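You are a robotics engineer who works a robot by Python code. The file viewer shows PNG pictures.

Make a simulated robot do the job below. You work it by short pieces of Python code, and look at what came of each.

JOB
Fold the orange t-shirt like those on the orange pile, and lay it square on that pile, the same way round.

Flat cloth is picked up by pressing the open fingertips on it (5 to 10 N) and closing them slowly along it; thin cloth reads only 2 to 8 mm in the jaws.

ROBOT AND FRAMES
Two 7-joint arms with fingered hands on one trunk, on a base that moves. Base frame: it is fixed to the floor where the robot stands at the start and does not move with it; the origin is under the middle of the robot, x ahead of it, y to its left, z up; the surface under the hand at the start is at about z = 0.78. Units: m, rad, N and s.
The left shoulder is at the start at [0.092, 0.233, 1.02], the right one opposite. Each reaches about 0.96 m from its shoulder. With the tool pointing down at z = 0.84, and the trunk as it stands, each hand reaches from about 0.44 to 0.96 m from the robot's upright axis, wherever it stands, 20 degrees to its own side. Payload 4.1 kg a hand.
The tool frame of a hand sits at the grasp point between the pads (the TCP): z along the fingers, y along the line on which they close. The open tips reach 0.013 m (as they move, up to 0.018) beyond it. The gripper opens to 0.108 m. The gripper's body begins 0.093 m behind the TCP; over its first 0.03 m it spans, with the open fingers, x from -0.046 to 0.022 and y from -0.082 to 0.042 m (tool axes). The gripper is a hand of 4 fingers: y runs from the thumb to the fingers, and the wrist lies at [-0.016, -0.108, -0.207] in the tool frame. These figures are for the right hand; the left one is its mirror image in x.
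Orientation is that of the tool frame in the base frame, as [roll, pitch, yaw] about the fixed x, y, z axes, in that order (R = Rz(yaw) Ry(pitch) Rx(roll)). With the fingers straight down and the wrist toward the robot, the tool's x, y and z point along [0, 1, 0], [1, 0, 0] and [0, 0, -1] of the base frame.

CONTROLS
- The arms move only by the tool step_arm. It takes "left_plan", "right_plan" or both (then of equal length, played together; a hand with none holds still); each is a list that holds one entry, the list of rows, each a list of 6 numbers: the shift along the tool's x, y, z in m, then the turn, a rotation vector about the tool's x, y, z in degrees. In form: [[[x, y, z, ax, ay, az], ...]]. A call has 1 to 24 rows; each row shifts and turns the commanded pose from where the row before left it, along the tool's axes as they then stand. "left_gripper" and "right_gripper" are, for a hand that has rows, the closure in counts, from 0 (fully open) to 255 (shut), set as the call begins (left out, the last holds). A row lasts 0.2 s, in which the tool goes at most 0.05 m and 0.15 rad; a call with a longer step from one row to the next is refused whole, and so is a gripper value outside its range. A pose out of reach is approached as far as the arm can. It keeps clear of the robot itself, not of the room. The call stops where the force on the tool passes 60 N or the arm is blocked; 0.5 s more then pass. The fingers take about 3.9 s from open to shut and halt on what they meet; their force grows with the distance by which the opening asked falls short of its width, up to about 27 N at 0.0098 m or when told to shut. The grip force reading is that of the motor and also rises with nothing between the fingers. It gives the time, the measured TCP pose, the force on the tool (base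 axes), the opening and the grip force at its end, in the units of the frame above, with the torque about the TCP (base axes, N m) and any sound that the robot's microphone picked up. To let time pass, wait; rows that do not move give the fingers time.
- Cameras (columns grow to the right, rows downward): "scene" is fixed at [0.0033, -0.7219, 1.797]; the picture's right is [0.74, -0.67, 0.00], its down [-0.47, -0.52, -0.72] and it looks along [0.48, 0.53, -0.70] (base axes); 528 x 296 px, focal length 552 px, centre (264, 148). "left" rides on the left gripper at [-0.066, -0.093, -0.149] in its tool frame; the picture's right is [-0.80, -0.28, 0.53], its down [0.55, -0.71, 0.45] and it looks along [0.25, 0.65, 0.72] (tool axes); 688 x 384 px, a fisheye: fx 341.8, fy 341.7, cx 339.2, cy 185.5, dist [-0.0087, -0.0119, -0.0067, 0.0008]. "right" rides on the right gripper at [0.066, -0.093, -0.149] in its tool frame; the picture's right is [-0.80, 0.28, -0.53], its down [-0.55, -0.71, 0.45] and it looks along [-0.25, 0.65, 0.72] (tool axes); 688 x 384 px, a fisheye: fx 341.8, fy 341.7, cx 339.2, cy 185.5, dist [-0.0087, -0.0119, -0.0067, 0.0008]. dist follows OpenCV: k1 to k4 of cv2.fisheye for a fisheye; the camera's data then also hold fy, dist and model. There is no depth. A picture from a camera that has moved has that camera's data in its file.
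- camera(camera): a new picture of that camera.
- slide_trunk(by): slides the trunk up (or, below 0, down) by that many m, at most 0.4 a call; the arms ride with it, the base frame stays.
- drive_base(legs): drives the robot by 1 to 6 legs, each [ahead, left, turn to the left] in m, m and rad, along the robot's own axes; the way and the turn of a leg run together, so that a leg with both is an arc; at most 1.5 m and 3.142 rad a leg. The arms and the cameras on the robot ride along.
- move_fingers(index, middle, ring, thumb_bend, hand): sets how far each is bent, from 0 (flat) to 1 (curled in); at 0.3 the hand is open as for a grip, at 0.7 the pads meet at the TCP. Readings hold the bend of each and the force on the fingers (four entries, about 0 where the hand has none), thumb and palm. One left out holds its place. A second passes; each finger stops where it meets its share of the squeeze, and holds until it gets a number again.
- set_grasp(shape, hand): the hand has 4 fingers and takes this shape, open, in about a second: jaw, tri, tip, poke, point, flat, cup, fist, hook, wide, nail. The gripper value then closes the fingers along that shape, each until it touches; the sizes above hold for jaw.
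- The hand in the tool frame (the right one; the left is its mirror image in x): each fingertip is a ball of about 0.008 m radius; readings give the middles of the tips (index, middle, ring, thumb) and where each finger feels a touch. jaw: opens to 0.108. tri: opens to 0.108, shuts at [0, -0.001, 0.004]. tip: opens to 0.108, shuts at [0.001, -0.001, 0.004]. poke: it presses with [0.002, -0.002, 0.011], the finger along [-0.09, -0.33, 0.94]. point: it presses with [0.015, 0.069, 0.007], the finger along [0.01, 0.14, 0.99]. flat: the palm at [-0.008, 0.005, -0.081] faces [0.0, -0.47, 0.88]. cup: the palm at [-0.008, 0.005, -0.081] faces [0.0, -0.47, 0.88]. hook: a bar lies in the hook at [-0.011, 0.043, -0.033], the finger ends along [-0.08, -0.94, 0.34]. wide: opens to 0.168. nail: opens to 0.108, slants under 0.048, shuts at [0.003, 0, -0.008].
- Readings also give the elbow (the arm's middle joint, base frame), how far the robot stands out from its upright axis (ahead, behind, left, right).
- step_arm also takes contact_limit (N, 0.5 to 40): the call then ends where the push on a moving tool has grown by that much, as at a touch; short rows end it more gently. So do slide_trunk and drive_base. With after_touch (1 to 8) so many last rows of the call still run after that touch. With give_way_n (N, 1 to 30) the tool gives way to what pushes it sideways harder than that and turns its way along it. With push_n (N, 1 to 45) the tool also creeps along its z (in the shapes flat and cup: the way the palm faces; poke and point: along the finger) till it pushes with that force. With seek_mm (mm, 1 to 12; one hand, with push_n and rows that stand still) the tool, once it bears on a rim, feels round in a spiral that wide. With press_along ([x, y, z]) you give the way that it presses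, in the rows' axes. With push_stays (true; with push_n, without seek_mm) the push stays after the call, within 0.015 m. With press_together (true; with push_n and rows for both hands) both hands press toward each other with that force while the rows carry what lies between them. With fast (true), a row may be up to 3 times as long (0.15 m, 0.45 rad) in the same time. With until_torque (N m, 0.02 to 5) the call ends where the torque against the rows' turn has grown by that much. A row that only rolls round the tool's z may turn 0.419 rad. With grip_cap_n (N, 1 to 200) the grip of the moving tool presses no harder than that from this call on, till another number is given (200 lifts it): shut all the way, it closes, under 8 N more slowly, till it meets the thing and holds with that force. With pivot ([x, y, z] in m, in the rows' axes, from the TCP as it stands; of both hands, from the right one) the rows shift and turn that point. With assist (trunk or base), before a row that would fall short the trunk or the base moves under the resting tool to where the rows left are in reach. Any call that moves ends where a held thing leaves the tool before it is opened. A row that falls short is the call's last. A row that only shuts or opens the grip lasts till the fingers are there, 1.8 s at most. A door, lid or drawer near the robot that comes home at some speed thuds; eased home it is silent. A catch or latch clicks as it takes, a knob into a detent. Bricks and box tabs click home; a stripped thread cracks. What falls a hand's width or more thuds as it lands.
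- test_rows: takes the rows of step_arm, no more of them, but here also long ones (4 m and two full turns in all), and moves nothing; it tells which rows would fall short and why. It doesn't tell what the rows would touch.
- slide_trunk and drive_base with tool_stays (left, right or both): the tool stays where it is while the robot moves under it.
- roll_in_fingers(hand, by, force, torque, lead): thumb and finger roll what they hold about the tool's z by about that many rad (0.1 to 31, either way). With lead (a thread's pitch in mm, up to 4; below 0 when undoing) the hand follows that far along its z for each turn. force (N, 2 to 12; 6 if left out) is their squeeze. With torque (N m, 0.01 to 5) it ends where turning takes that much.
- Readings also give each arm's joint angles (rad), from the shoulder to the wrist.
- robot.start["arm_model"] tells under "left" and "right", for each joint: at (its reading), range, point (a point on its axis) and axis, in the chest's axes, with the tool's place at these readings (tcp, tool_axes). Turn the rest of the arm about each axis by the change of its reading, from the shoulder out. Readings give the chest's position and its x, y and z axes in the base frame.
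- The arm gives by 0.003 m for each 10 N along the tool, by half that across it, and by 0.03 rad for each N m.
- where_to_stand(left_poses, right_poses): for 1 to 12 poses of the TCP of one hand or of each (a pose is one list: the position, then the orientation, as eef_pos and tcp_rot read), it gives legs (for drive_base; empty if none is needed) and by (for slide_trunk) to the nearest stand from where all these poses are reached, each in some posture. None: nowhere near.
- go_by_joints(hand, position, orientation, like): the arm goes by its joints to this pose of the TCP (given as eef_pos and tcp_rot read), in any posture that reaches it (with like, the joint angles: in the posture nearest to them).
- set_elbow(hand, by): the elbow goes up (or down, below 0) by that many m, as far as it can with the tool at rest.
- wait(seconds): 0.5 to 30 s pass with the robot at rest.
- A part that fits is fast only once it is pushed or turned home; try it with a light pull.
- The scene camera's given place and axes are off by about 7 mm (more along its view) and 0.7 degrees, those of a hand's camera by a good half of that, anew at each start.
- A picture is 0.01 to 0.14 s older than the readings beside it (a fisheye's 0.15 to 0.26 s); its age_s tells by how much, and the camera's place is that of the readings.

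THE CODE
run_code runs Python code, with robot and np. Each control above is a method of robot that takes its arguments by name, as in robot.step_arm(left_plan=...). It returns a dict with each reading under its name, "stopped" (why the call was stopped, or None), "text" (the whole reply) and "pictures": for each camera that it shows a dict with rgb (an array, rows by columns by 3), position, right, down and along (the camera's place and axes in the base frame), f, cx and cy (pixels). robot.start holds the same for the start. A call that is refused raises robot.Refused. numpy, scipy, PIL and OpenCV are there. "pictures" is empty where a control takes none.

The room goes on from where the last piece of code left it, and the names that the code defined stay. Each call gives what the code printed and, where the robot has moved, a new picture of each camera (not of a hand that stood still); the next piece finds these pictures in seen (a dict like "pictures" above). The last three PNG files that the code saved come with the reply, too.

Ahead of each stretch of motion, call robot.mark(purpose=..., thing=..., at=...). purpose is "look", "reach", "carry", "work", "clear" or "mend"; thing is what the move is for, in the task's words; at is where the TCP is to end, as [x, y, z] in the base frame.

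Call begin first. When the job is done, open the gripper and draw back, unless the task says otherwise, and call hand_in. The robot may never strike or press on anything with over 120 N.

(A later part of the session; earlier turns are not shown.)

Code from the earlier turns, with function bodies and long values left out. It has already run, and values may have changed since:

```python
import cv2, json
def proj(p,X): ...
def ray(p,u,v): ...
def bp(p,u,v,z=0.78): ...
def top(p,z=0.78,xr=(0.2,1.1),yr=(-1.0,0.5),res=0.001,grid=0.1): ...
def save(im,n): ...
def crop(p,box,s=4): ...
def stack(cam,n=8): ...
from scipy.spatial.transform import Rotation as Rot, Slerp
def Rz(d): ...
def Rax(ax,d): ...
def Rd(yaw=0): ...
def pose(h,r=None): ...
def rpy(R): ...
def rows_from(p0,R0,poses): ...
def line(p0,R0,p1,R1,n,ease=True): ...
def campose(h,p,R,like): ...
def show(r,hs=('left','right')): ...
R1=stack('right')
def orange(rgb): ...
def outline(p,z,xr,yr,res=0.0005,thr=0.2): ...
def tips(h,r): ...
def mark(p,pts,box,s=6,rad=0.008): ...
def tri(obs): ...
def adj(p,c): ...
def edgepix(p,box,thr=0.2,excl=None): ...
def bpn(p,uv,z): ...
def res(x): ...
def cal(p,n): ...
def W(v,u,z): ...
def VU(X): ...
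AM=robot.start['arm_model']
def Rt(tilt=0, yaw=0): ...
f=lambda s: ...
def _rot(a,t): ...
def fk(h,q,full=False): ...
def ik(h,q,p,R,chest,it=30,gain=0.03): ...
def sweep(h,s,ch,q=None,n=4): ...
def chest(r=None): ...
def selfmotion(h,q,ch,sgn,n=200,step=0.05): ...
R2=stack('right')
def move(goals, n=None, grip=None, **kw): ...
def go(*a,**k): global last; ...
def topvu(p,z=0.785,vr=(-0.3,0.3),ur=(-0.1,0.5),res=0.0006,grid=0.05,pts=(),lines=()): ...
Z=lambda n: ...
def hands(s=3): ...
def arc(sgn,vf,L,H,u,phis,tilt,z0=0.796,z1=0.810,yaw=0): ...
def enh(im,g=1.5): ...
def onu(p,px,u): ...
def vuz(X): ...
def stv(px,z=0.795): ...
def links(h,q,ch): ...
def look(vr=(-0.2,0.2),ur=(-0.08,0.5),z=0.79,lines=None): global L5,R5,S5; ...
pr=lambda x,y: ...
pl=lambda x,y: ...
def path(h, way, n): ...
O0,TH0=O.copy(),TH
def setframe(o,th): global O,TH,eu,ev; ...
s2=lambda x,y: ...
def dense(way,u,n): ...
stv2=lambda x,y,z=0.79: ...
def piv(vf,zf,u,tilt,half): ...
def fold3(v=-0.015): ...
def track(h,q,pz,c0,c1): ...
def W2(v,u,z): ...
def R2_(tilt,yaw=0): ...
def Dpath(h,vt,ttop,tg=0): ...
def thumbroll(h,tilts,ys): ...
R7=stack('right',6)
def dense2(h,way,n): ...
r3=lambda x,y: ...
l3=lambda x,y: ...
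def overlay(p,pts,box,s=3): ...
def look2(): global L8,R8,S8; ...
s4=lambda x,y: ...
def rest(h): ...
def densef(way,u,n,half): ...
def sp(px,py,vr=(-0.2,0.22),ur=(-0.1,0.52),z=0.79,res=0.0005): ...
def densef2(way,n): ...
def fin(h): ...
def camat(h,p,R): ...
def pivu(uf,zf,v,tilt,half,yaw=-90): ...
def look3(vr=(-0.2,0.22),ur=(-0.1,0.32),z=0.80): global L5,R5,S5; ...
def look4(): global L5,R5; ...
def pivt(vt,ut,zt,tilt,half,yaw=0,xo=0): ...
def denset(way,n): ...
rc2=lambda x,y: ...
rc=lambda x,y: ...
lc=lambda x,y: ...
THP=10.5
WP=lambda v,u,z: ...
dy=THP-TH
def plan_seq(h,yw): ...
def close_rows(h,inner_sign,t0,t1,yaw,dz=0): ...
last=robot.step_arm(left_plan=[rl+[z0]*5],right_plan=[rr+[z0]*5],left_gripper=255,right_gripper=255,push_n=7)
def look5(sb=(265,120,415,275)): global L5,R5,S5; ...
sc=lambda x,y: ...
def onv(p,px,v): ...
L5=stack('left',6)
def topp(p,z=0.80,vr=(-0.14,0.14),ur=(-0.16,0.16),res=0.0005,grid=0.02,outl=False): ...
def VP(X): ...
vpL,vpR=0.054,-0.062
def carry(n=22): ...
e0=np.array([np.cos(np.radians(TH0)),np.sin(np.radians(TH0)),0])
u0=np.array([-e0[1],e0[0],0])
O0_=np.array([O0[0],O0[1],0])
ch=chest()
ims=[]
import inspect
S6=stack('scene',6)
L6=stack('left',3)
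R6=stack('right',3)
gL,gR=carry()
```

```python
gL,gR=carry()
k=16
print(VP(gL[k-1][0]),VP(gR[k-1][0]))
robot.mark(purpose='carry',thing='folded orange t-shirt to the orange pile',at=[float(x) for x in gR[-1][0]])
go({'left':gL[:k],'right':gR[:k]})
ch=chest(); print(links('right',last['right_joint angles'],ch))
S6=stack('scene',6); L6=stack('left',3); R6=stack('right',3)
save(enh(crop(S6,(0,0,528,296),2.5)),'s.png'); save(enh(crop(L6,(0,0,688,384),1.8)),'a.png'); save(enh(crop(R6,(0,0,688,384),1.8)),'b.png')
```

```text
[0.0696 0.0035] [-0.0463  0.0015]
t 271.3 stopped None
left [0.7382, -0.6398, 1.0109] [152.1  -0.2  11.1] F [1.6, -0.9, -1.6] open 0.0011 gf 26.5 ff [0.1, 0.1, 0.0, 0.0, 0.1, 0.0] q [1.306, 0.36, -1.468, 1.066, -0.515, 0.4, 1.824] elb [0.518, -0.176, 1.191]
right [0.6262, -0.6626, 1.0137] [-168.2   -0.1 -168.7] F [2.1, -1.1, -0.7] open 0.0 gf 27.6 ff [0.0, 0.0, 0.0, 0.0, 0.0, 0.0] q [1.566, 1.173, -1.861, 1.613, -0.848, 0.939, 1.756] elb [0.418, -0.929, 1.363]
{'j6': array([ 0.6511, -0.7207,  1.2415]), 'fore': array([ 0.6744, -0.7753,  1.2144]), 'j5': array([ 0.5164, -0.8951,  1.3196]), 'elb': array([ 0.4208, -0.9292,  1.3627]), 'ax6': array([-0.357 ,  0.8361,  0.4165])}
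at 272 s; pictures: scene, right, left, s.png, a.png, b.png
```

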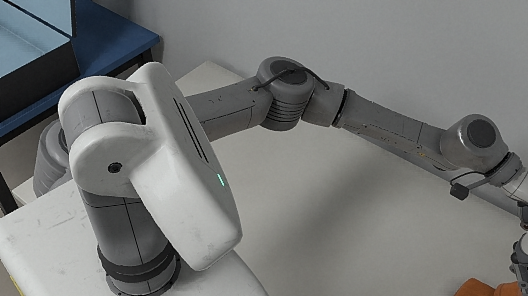

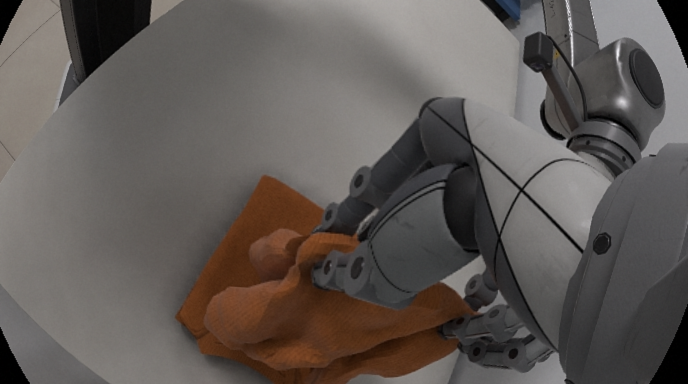

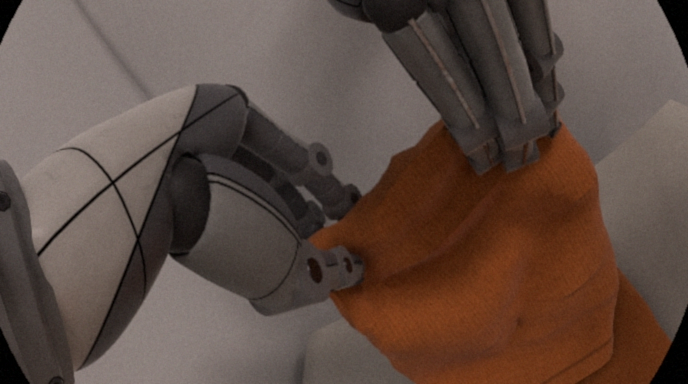

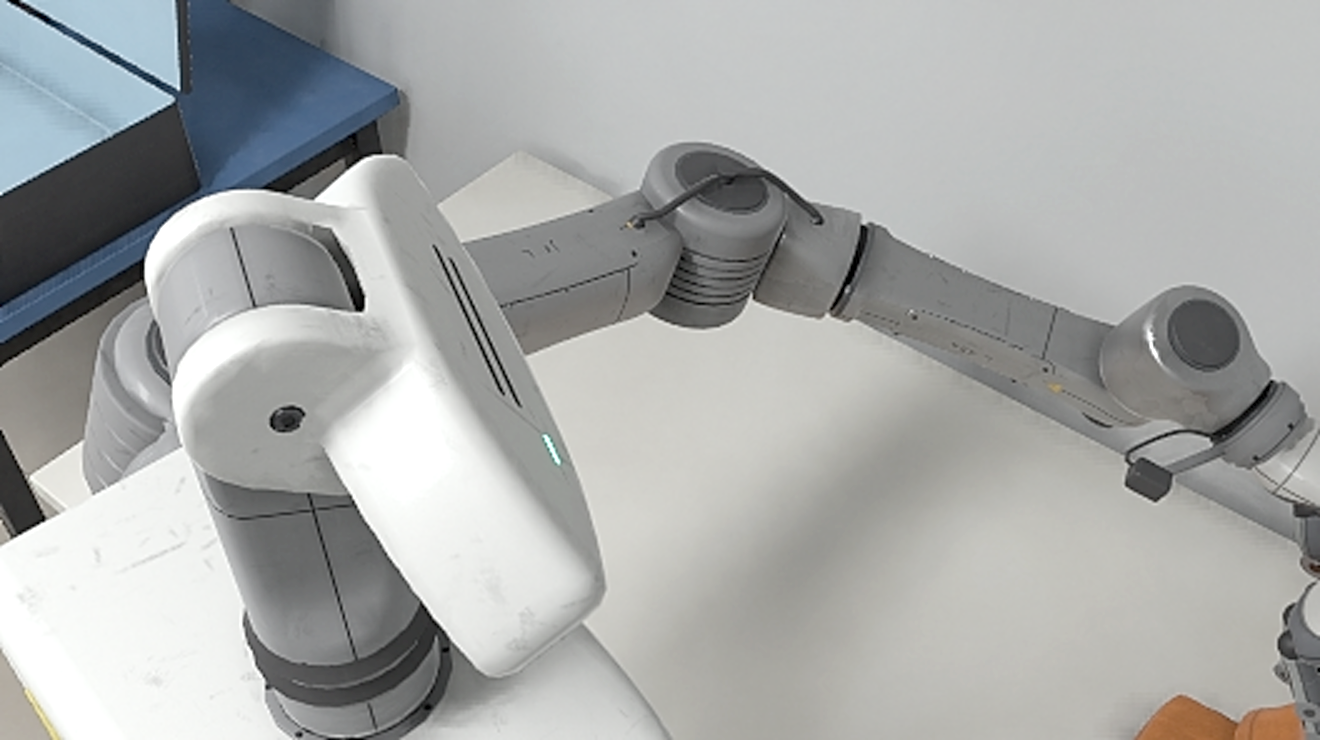

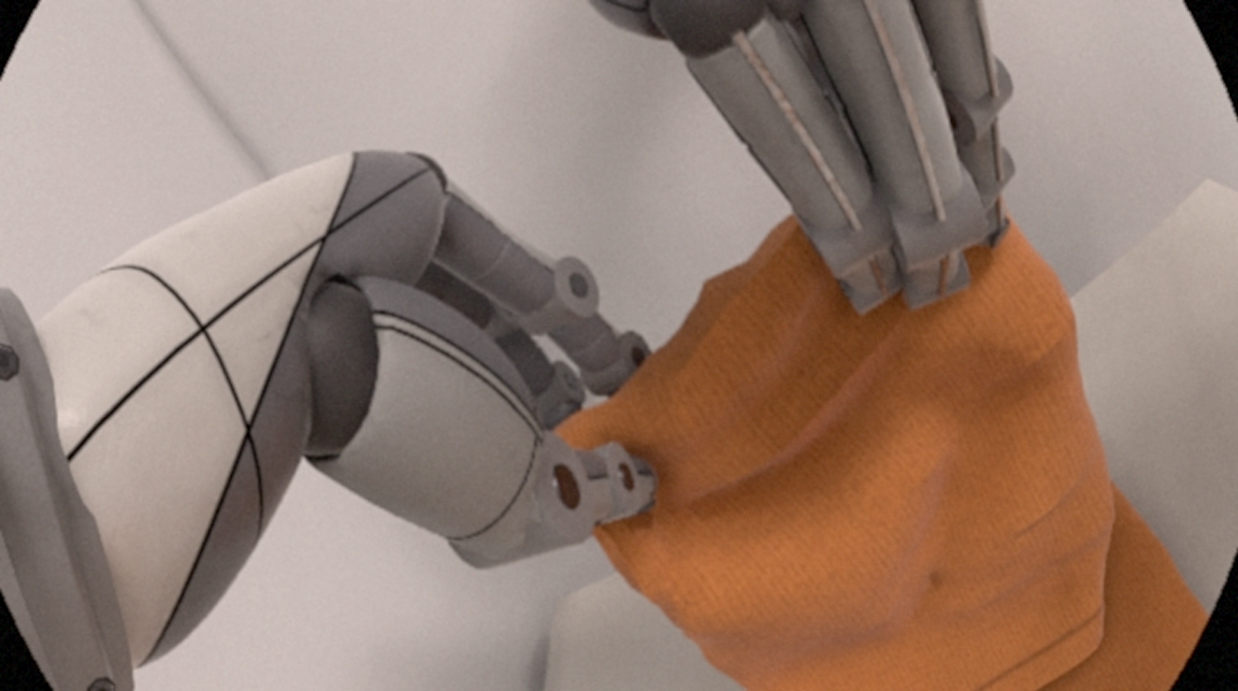

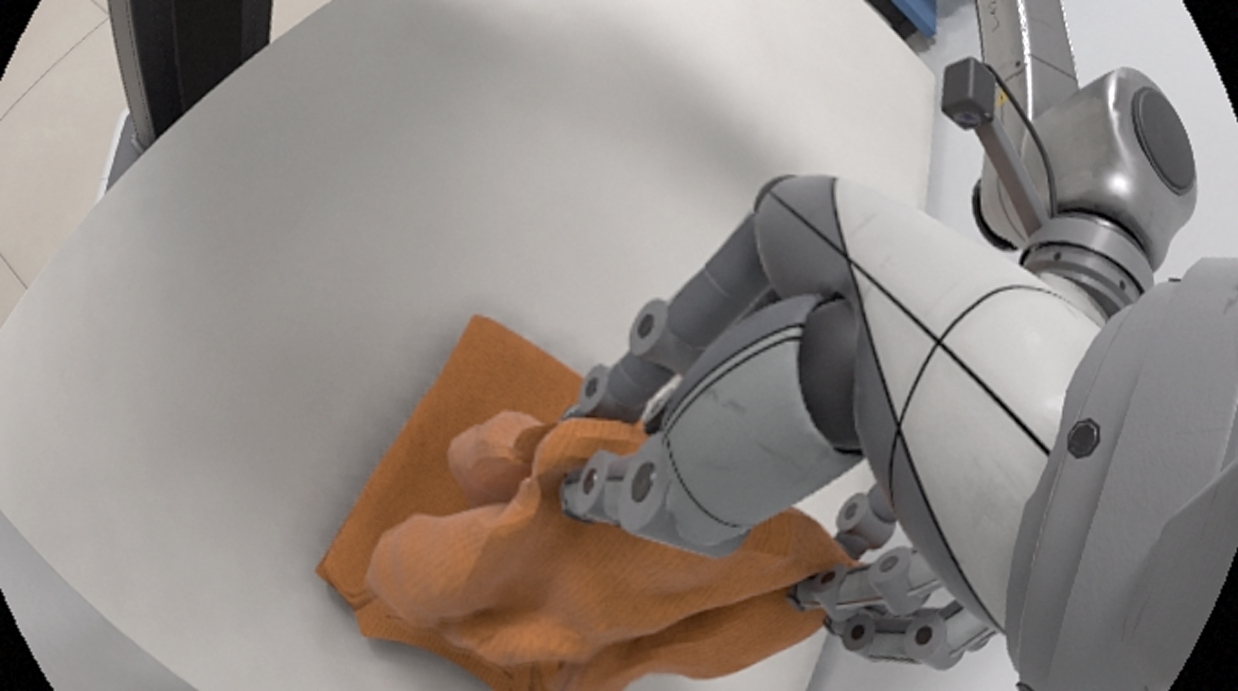

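```python
save(topp(R6,0.802,vr=(-0.16,0.12),ur=(-0.17,0.17),res=0.0004,outl=True),'a.png')
save(topp(L6,0.802,vr=(-0.16,0.12),ur=(-0.17,0.17),res=0.0004,outl=True),'b.png')
wall=lambda X:(X[1]+0.99+(1.05-X[0])*np.tan(np.radians(8.6)))*np.cos(np.radians(8.6))
ch=chest(); q=np.array(last['right_joint angles'])
for p,R in gR[16:]:
    q,e,m,el=ik('right',q,p,R,ch,it=12,gain=0); lk=links('right',q,ch); print(np.round(VP(p),3),np.round(q,2),np.round(el,3),'wall',round(wall(el),3),round(wall(lk['j5']),3),round(wall(lk['fore']),3))
print(AM['right']['range'])
print(last['right_joint angles'])
print(Rot.from_matrix(Rd(THP).T@pose('left')[1]).as_euler('xyz',degrees=True))
```

```text
[-0.05  -0.024] [ 1.54  1.21 -1.86  1.58 -0.83  0.97  1.69] [ 0.411 -0.94   1.359] wall 0.145 0.158 0.241
[-0.053 -0.047] [ 1.53  1.24 -1.85  1.56 -0.82  0.99  1.64] [ 0.401 -0.949  1.358] wall 0.138 0.145 0.217
[-0.056 -0.069] [ 1.51  1.27 -1.85  1.54 -0.81  1.02  1.6 ] [ 0.393 -0.956  1.357] wall 0.131 0.133 0.195
[-0.058 -0.088] [ 1.5   1.29 -1.85  1.52 -0.8   1.04  1.56] [ 0.386 -0.962  1.356] wall 0.127 0.123 0.176
[-0.06  -0.104] [ 1.49  1.31 -1.85  1.49 -0.79  1.06  1.52] [ 0.38  -0.967  1.355] wall 0.123 0.115 0.16
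[-0.062 -0.118] [ 1.48  1.32 -1.85  1.48 -0.79  1.07  1.49] [ 0.376 -0.971  1.354] wall 0.12 0.109 0.146
[[-1.15192, 2.96706], [-0.40143, 2.56563], [-2.56563, 2.56563], [0.03491, 2.51327], [-2.86234, 2.86234], [-2.00713, 2.00713], [-3.00197, 3.00197]]
[1.566, 1.173, -1.861, 1.613, -0.848, 0.939, 1.756]
[-27.8797   0.1719  89.3846]
at 272 s; pictures: a.png, b.png
```

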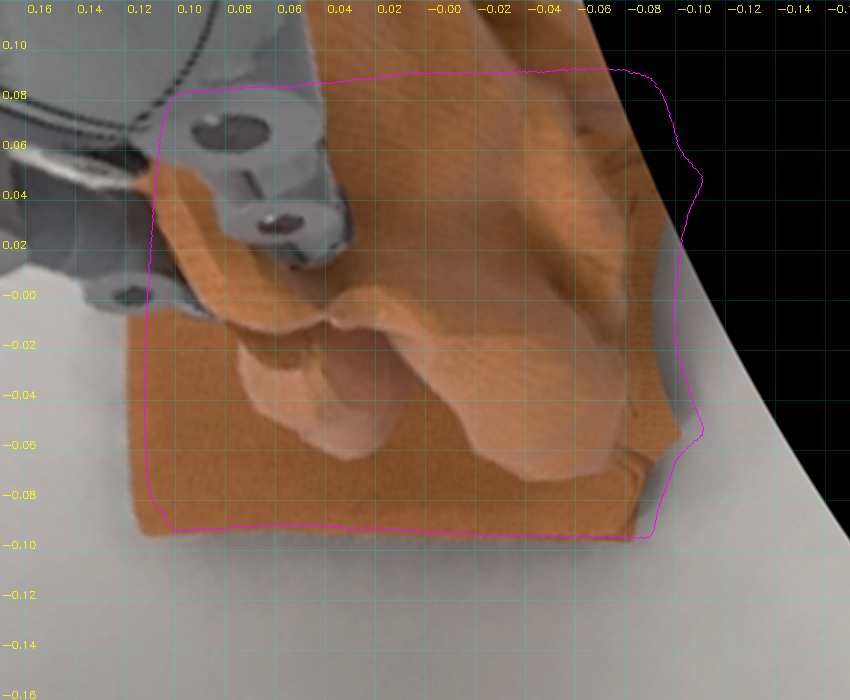

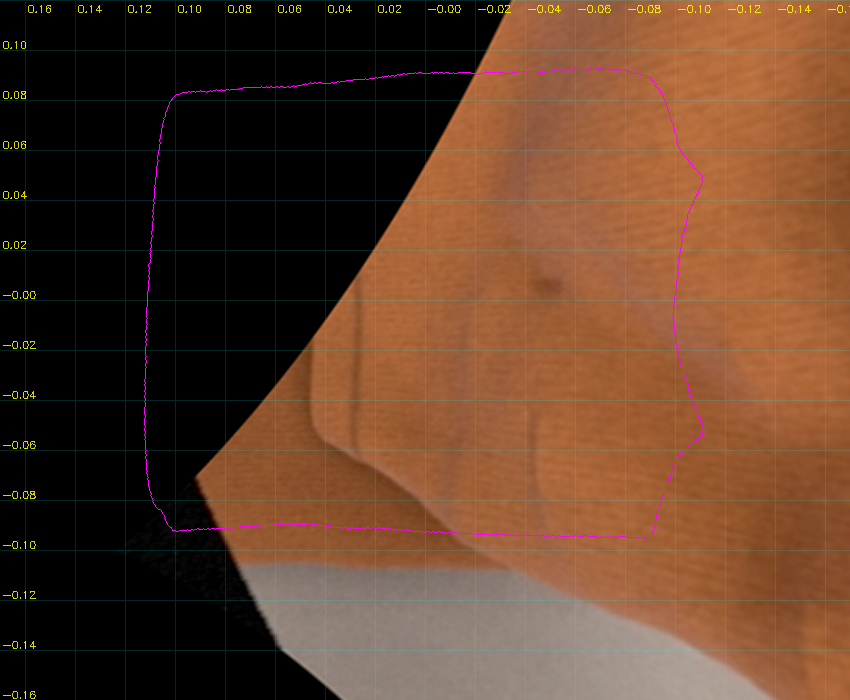

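```python
pics={k:v for k,v in globals().items() if isinstance(v,dict) and 'rgb' in v}
C=[WP(v,u,.808) for v in(-.09,.09) for u in(-.09,.11)]
for k,p in pics.items():
    uv=proj(p,np.array(C)); h,w=p['rgb'].shape[:2]
    ins=((uv[:,0]>0)&(uv[:,0]<w)&(uv[:,1]>0)&(uv[:,1]<h)&((np.array(C)-p['position'])@p['along']>0))
    print(k,p['rgb'].shape,np.round(np.r_[VP(p['position']),p['position'][2]],3),ins.astype(int))
```

```text
S0 (296, 528, 3) [-0.67   0.056  1.797] [0 0 0 1]
R0 (384, 688, 3) [-0.206  0.316  1.248] [1 1 1 1]
L0 (384, 688, 3) [0.027 0.664 1.16 ] [0 0 0 0]
R1 (384, 688, 3) [-0.13   0.046  1.13 ] [1 1 1 1]
S1 (296, 528, 3) [-0.67   0.056  1.797] [0 0 0 1]
R2 (384, 688, 3) [-0.128  0.048  1.399] [1 1 1 1]
R3 (384, 688, 3) [0.004 0.405 1.108] [0 0 0 1]
L4 (384, 688, 3) [0.089 0.575 0.975] [0 0 0 0]
R4 (384, 688, 3) [0.003 0.405 0.973] [0 0 0 1]
L5 (384, 688, 3) [0.048 0.553 1.123] [1 1 1 1]
R5 (384, 688, 3) [-0.056  0.338  1.181] [0 0 0 0]
S5 (296, 528, 3) [-0.67   0.056  1.797] [0 0 0 1]
Sc (296, 528, 3) [-0.666  0.052  1.797] [0 0 0 1]
S6 (296, 528, 3) [-0.67   0.056  1.797] [0 0 0 1]
L6 (384, 688, 3) [-0.     0.153  1.099] [1 1 1 0]
R6 (384, 688, 3) [-0.111 -0.06   1.177] [1 1 0 1]
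S7 (296, 528, 3) [-0.67   0.056  1.797] [0 0 0 1]
L7 (384, 688, 3) [-0.112  0.614  0.94 ] [0 0 0 0]
R7 (384, 688, 3) [-0.246  0.456  0.9  ] [1 1 1 1]
L8 (384, 688, 3) [0.031 0.58  1.067] [0 0 1 1]
R8 (384, 688, 3) [-0.166  0.412  1.197] [0 0 1 1]
S8 (296, 528, 3) [-0.67   0.056  1.797] [0 0 0 1]
Sa (296, 528, 3) [-0.67   0.056  1.797] [0 0 0 1]
La (384, 688, 3) [-0.02   0.795  0.937] [0 0 0 1]
Lb (384, 688, 3) [-0.016  0.763  0.946] [0 0 0 0]
Rp (384, 688, 3) [-0.018  0.41   0.967] [0 0 0 1]
Ra (384, 688, 3) [-0.018  0.449  0.953] [0 0 0 0]
at 272 s; pictures: none, as the robot has not moved
```

```python
R6p,L6p=R6,L6
def mont(zs,ps):
    return np.vstack([np.hstack([topp(p,z,vr=(-0.13,0.13),ur=(-0.14,0.14),res=0.0006,outl=True) for p in ps]) for z in zs])
save(mont([0.802,0.812],[R1,R2,R6p]),'a.png')
save(enh(crop(R7,(0,0,688,384),2)),'b.png')
save(enh(crop(R6p,(150,150,400,384),4)),'c.png')
```

```text
at 272 s; pictures: a.png, b.png, c.png
```

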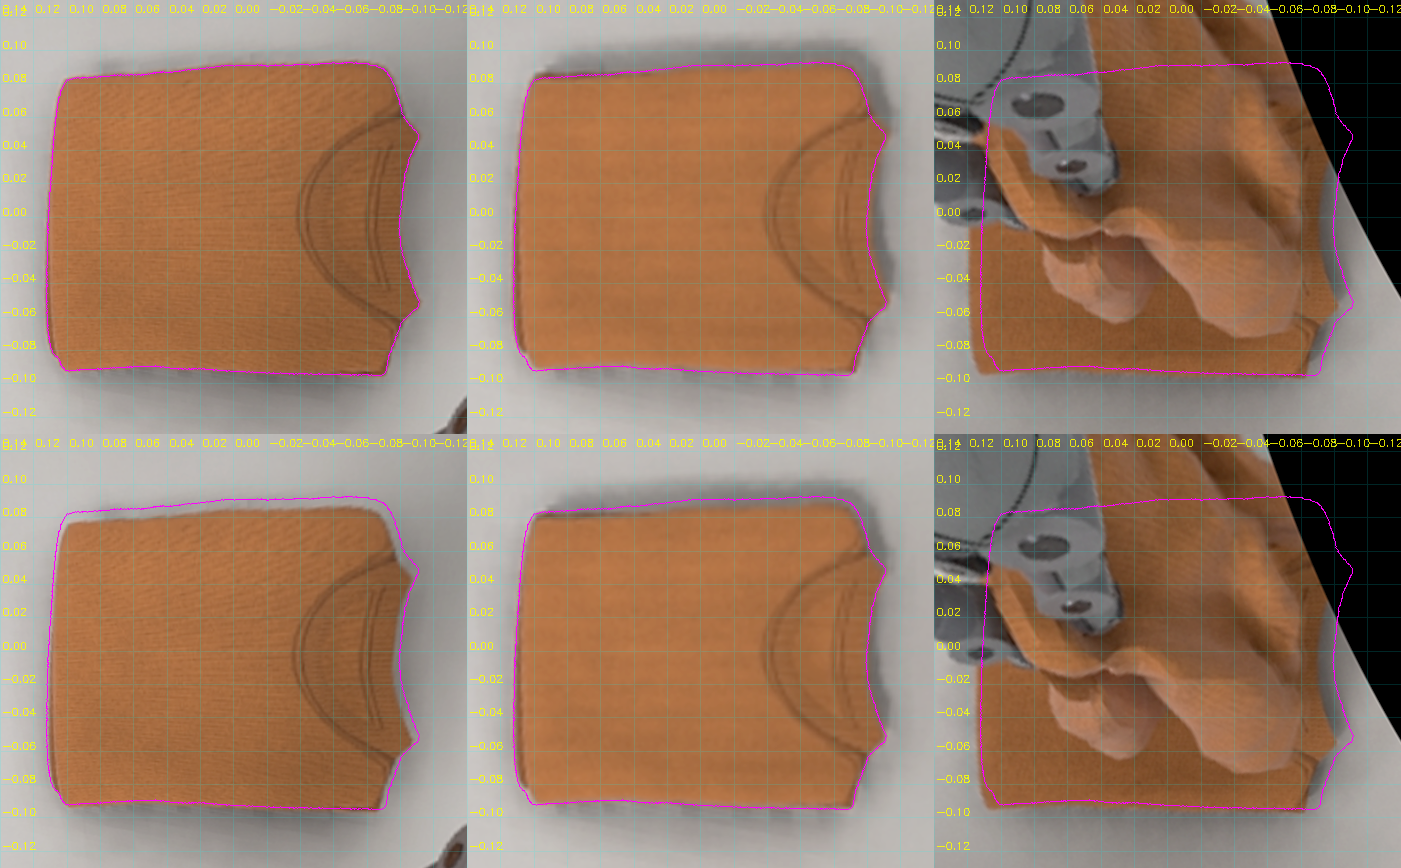

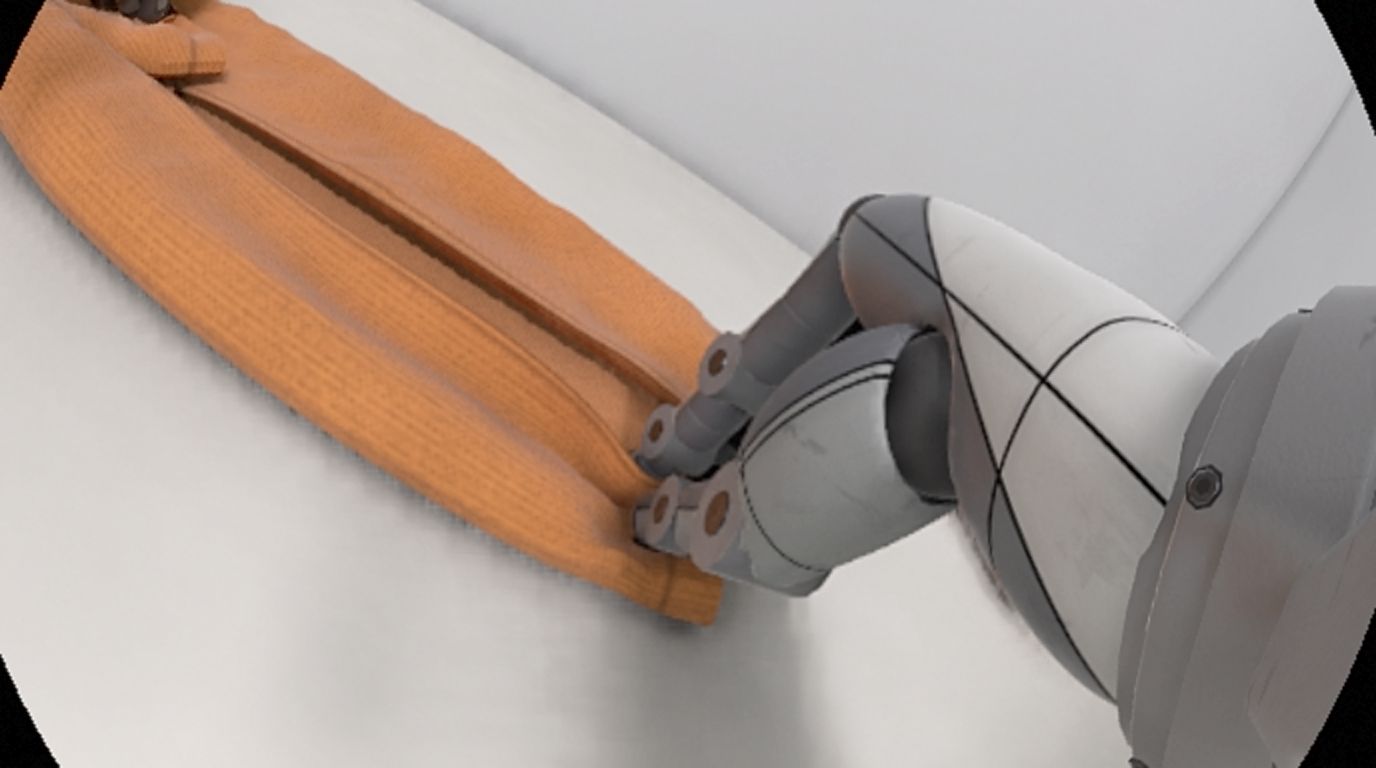

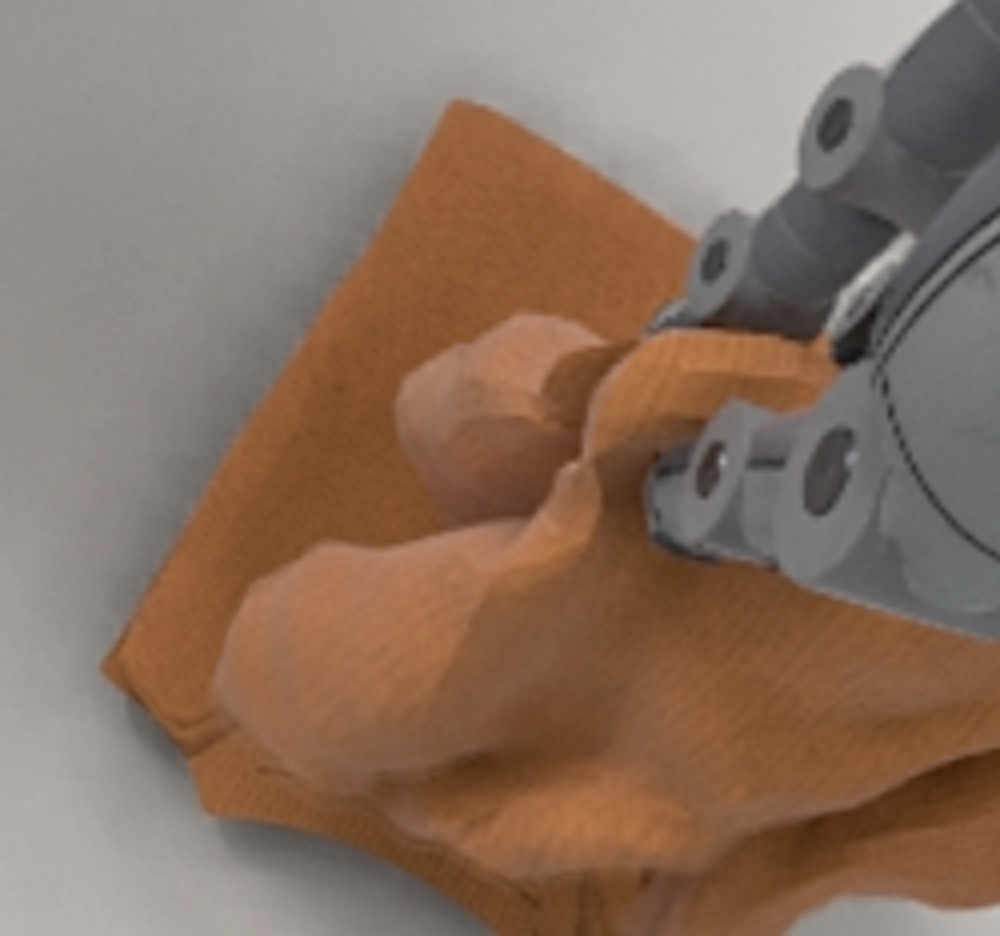

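```python
L6=stack('left',6); R6=stack('right',6); S6=stack('scene',8)
save(enh(crop(L6,(440,200,688,384),5)),'a.png'); save(enh(crop(R6,(200,190,380,340),6)),'b.png'); save(enh(crop(S6,(428,230,528,296),10)),'s.png')
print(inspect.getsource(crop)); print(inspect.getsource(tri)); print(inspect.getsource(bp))
for z in (0.802,0.812,0.83,0.85,0.87):
    print(z,[np.round(VP(bp(L6,a,z)),3) for a in [(612,352),(585,383),(618,285)]],[np.round(VP(bp(R6,a,z)),3) for a in [(249,255),(283,229),(255,240)]])
```

```text
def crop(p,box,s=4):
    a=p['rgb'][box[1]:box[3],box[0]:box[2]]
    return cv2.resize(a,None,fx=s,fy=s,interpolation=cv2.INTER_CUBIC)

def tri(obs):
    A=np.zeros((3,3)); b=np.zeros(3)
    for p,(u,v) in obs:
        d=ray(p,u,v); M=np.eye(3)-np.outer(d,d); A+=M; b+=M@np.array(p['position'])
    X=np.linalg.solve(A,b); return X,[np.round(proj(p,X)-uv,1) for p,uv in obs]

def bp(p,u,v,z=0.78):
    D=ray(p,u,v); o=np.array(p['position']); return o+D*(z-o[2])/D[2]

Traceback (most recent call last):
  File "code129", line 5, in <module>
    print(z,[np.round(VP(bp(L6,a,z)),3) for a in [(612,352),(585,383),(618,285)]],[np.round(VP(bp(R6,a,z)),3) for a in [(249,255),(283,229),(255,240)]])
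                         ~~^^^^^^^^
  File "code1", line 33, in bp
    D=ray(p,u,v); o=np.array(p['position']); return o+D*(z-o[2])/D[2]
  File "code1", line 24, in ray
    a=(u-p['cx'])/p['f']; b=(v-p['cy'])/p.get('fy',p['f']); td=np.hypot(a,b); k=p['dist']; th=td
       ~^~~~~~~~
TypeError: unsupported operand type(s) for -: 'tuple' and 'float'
at 273 s; pictures: a.png, b.png, s.png
```

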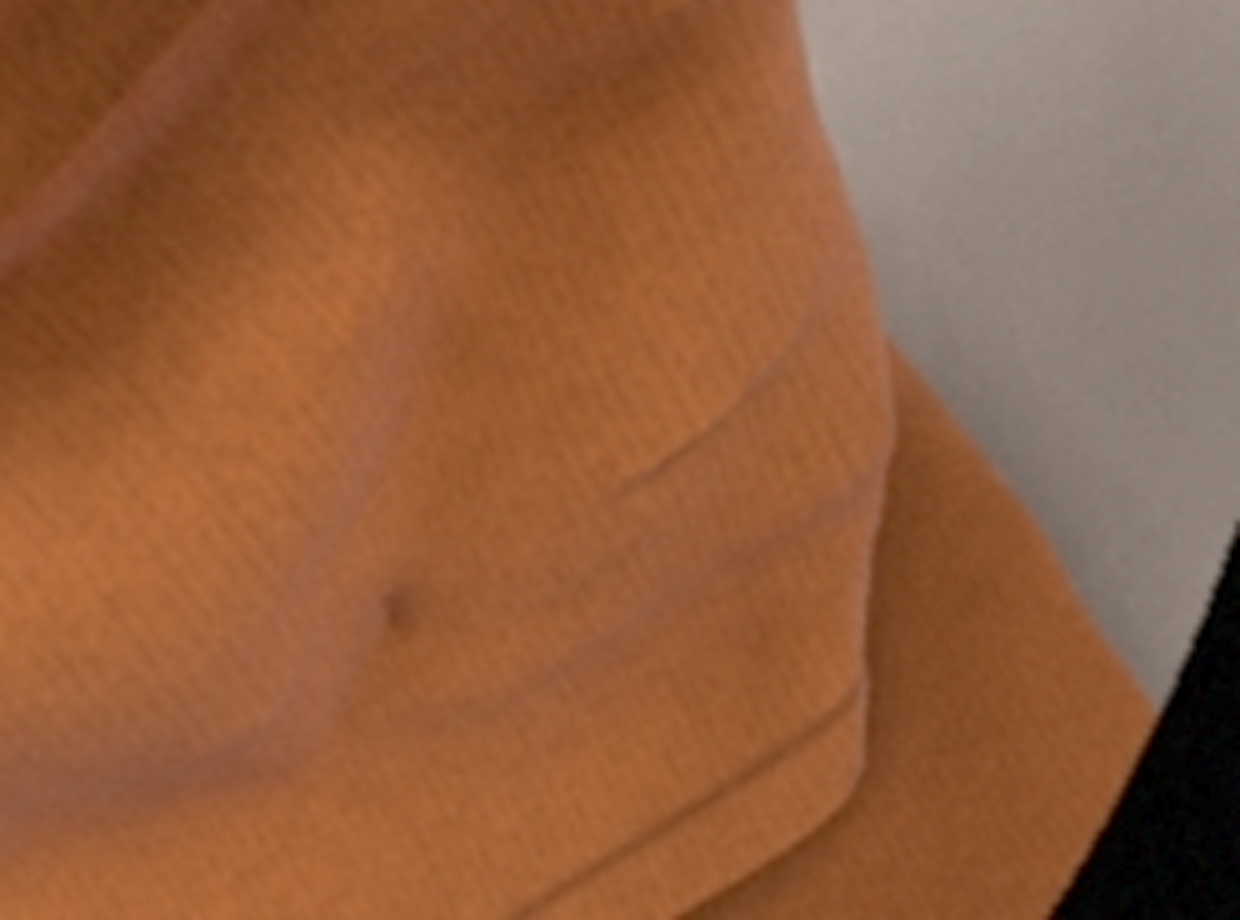

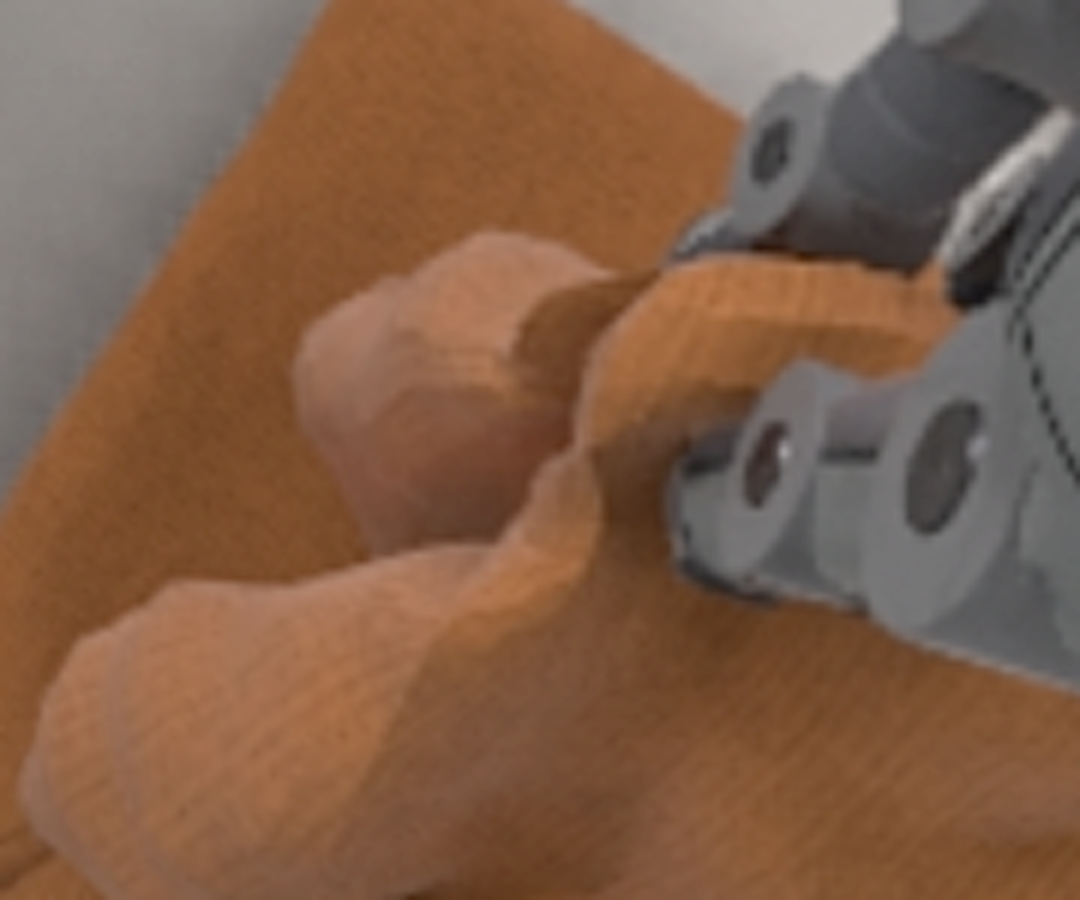

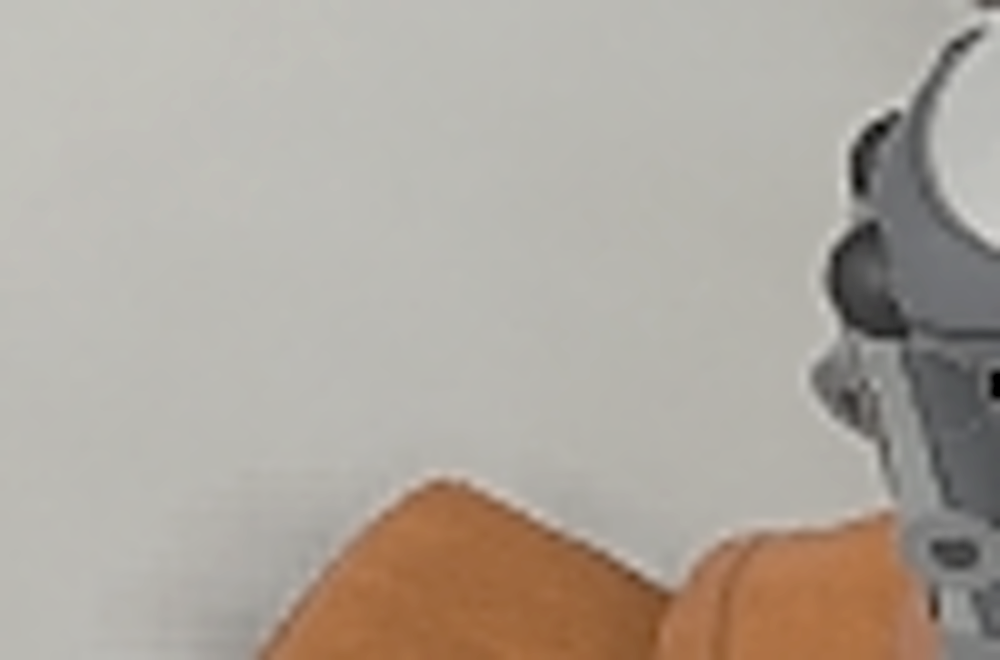

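```python
Sc=cal(S6,'scene')
for z in (0.802,0.812,0.83,0.85,0.87,0.9):
    print(z,'L',[np.round(VP(bp(L6,*a,z)),3) for a in [(612,358),(578,383),(612,338),(618,285)]],'R',[np.round(VP(bp(R6,*a,z)),3) for a in [(249,252),(283,229),(266,236)]],'S',[np.round(VP(bp(Sc,*a,z)),3) for a in [(472.5,278),(499,285),(502,283.5),(494,295),(500.3,295),(517,281.5)]])
print(tips('left',last)); print(tips('right',last))
print(last['right_fingertips'],last['left_fingertips'])
```

```text
0.802 L [array([-0.053,  0.045]), array([-0.017,  0.046]), array([-0.062,  0.028]), array([-0.096, -0.015])] R [array([-0.061,  0.023]), array([-0.04 ,  0.069]), array([-0.053,  0.05 ])] S [array([0.087, 0.101]), array([0.104, 0.052]), array([0.111, 0.048]), array([0.076, 0.051]), array([0.083, 0.041]), array([0.134, 0.026])]
0.812 L [array([-0.051,  0.049]), array([-0.017,  0.05 ]), array([-0.06 ,  0.032]), array([-0.093, -0.01 ])] R [array([-0.062,  0.021]), array([-0.042,  0.065]), array([-0.055,  0.047])] S [array([0.08 , 0.101]), array([0.096, 0.052]), array([0.103, 0.048]), array([0.068, 0.051]), array([0.076, 0.041]), array([0.126, 0.026])]
0.83 L [array([-0.048,  0.055]), array([-0.016,  0.056]), array([-0.056,  0.04 ]), array([-0.087,  0.001])] R [array([-0.065,  0.017]), array([-0.045,  0.059]), array([-0.058,  0.042])] S [array([0.066, 0.1  ]), array([0.083, 0.052]), array([0.089, 0.048]), array([0.055, 0.051]), array([0.062, 0.042]), array([0.112, 0.026])]
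0.85 L [array([-0.044,  0.063]), array([-0.015,  0.064]), array([-0.052,  0.048]), array([-0.081,  0.012])] R [array([-0.067,  0.013]), array([-0.049,  0.052]), array([-0.061,  0.036])] S [array([0.051, 0.099]), array([0.067, 0.052]), array([0.074, 0.048]), array([0.04 , 0.051]), array([0.047, 0.042]), array([0.096, 0.027])]
0.87 L [array([-0.041,  0.07 ]), array([-0.013,  0.071]), array([-0.048,  0.057]), array([-0.074,  0.023])] R [array([-0.07 ,  0.008]), array([-0.053,  0.045]), array([-0.064,  0.03 ])] S [array([0.036, 0.098]), array([0.052, 0.052]), array([0.058, 0.049]), array([0.025, 0.051]), array([0.032, 0.042]), array([0.08 , 0.027])]
0.9 L [array([-0.035,  0.081]), array([-0.012,  0.082]), array([-0.042,  0.069]), array([-0.064,  0.04 ])] R [array([-0.074,  0.002]), array([-0.059,  0.035]), array([-0.068,  0.021])] S [array([0.013, 0.096]), array([0.028, 0.052]), array([0.035, 0.049]), array([0.003, 0.051]), array([0.01 , 0.042]), array([0.056, 0.028])]
[[ 0.7263 -0.651   1.0108]
 [ 0.7506 -0.6494  1.0114]
 [ 0.7663 -0.6382  1.0117]
 [ 0.7355 -0.6326  1.0035]]
[[ 0.6174 -0.6619  1.0082]
 [ 0.64   -0.657   1.008 ]
 [ 0.6536 -0.6554  1.0139]
 [ 0.629  -0.6781  1.0122]]
[[0.0085, 0.0035, 0.0049], [-0.0146, 0.0039, 0.005], [-0.0283, 0.0016, -0.0006], [0.0003, -0.0151, 0.0047]] [[-0.0138, 0.0077, 0.0041], [0.0103, 0.0107, 0.0051], [0.0279, 0.0037, 0.0012], [-0.0013, -0.0102, 0.003]]
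at 273 s; pictures: none, as the robot has not moved
```

```python
ch=chest()
for tl in (-12,-18,-24):
  for ue in (-0.145,):
    pr_,Rr=pose('right'); pl_,Rl=pose('left')
    A=path('left',[(WP(0.058,-0.07,1.03),Rt(30,-90+dy)),(WP(vpL,ue,1.015),Rt(32,-90+dy))],10)
    B=path('right',[(WP(-0.058,-0.07,1.03),Rt((tl-12)/2,90+dy)),(WP(vpR,ue,1.015),Rt(tl,90+dy))],10)
    q=np.array(last['right_joint angles'])
    for p,R in B: q,e,m,el=ik('right',q,p,R,ch,it=12,gain=0)
    lk=links('right',q,ch); print(tl,ue,np.round(q,2),np.round(el,3),'wall',round(wall(el),3),round(wall(lk['j5']),3),round(wall(lk['fore']),3),round(wall(lk['j6']),3))
    print(robot.test_rows(**move({'left':A,'right':B}))['text'][:500])
print(vpL,vpR)
```

```text
-12 -0.145 [ 1.47  1.34 -1.85  1.42 -0.77  1.12  1.43] [ 0.37  -0.975  1.353] wall 0.117 0.098 0.12 0.179
every row is in reach
left fingertips at the last pose, as now bent (base frame): [[0.739, -0.798, 1.017], [0.763, -0.796, 1.017], [0.78, -0.785, 1.017], [0.749, -0.78, 1.008]]
right fingertips at the last pose, as now bent (base frame): [[0.628, -0.807, 1.009], [0.651, -0.802, 1.009], [0.665, -0.802, 1.014], [0.64, -0.823, 1.013]]
-18 -0.145 [ 1.53  1.33 -1.9   1.46 -0.87  1.09  1.52] [ 0.375 -0.968  1.365] wall 0.122 0.109 0.141 0.202
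every row is in reach
left fingertips at the last pose, as now bent (base frame): [[0.739, -0.798, 1.017], [0.763, -0.796, 1.017], [0.78, -0.785, 1.017], [0.749, -0.78, 1.008]]
right fingertips at the last pose, as now bent (base frame): [[0.628, -0.807, 1.008], [0.651, -0.803, 1.008], [0.665, -0.802, 1.014], [0.64, -0.823, 1.015]]
-24 -0.145 [ 1.59  1.3  -1.94  1.5  -0.98  1.06  1.63] [ 0.382 -0.96   1.376] wall 0.13 0.121 0.163 0.227
every row is in reach
left fingertips at the last pose, as now bent (base frame): [[0.739, -0.798, 1.017], [0.763, -0.796, 1.017], [0.78, -0.785, 1.017], [0.749, -0.78, 1.008]]
right fingertips at the last pose, as now bent (base frame): [[0.628, -0.808, 1.008], [0.651, -0.804, 1.008], [0.665, -0.802, 1.014], [0.64, -0.823, 1.017]]
0.054 -0.062
at 273 s; pictures: scene
```

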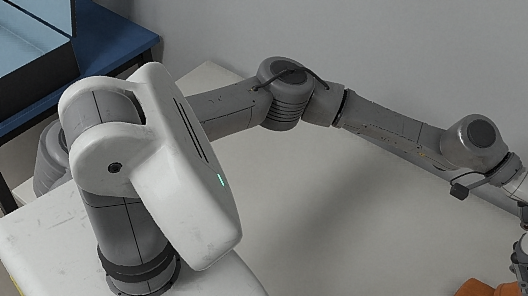

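```python
A=path('left',[(WP(0.058,-0.07,1.03),Rt(30,-90+dy)),(WP(vpL-0.002,-0.142,1.018),Rt(32,-90+dy))],9)
B=path('right',[(WP(-0.058,-0.07,1.03),Rt(-17,90+dy)),(WP(vpR-0.002,-0.142,1.018),Rt(-21,90+dy))],9)
robot.mark(purpose='carry',thing='folded orange t-shirt to the orange pile',at=[float(x) for x in B[-1][0]])
go({'left':A,'right':B})
print(wall(np.array(last['right_elbow'])))
L6=stack('left',4); R6=stack('right',4)
save(enh(crop(L6,(0,0,688,384),2)),'a.png'); save(enh(crop(R6,(0,0,688,384),2)),'b.png')
save(np.hstack([topp(p,0.812,vr=(-0.16,0.14),ur=(-0.26,0.14),res=0.0006,outl=True) for p in (L6,R6)]),'c.png')
```

```text
t 276.8 stopped None
left [0.7508, -0.7865, 1.0181] [148.   -0.1  10.5] F [0.8, 0.1, -1.1] open 0.0 gf 27.1 ff [0.1, 0.0, 0.0, 0.0, 0.0, 0.0] q [1.384, -0.112, -1.475, 0.44, -0.22, 0.543, 1.571] elb [0.48, -0.353, 1.179]
right [0.6357, -0.8051, 1.0176] [-159.2    0.1 -169.3] F [2.0, -0.5, -1.3] open 0.0 gf 26.6 ff [0.1, 0.0, 0.0, 0.0, 0.0, 0.1] q [1.578, 1.323, -1.925, 1.506, -0.93, 1.066, 1.593] elb [0.373, -0.964, 1.377]
0.1269430934186135
at 278 s; pictures: scene, right, left, a.png, b.png, c.png
```

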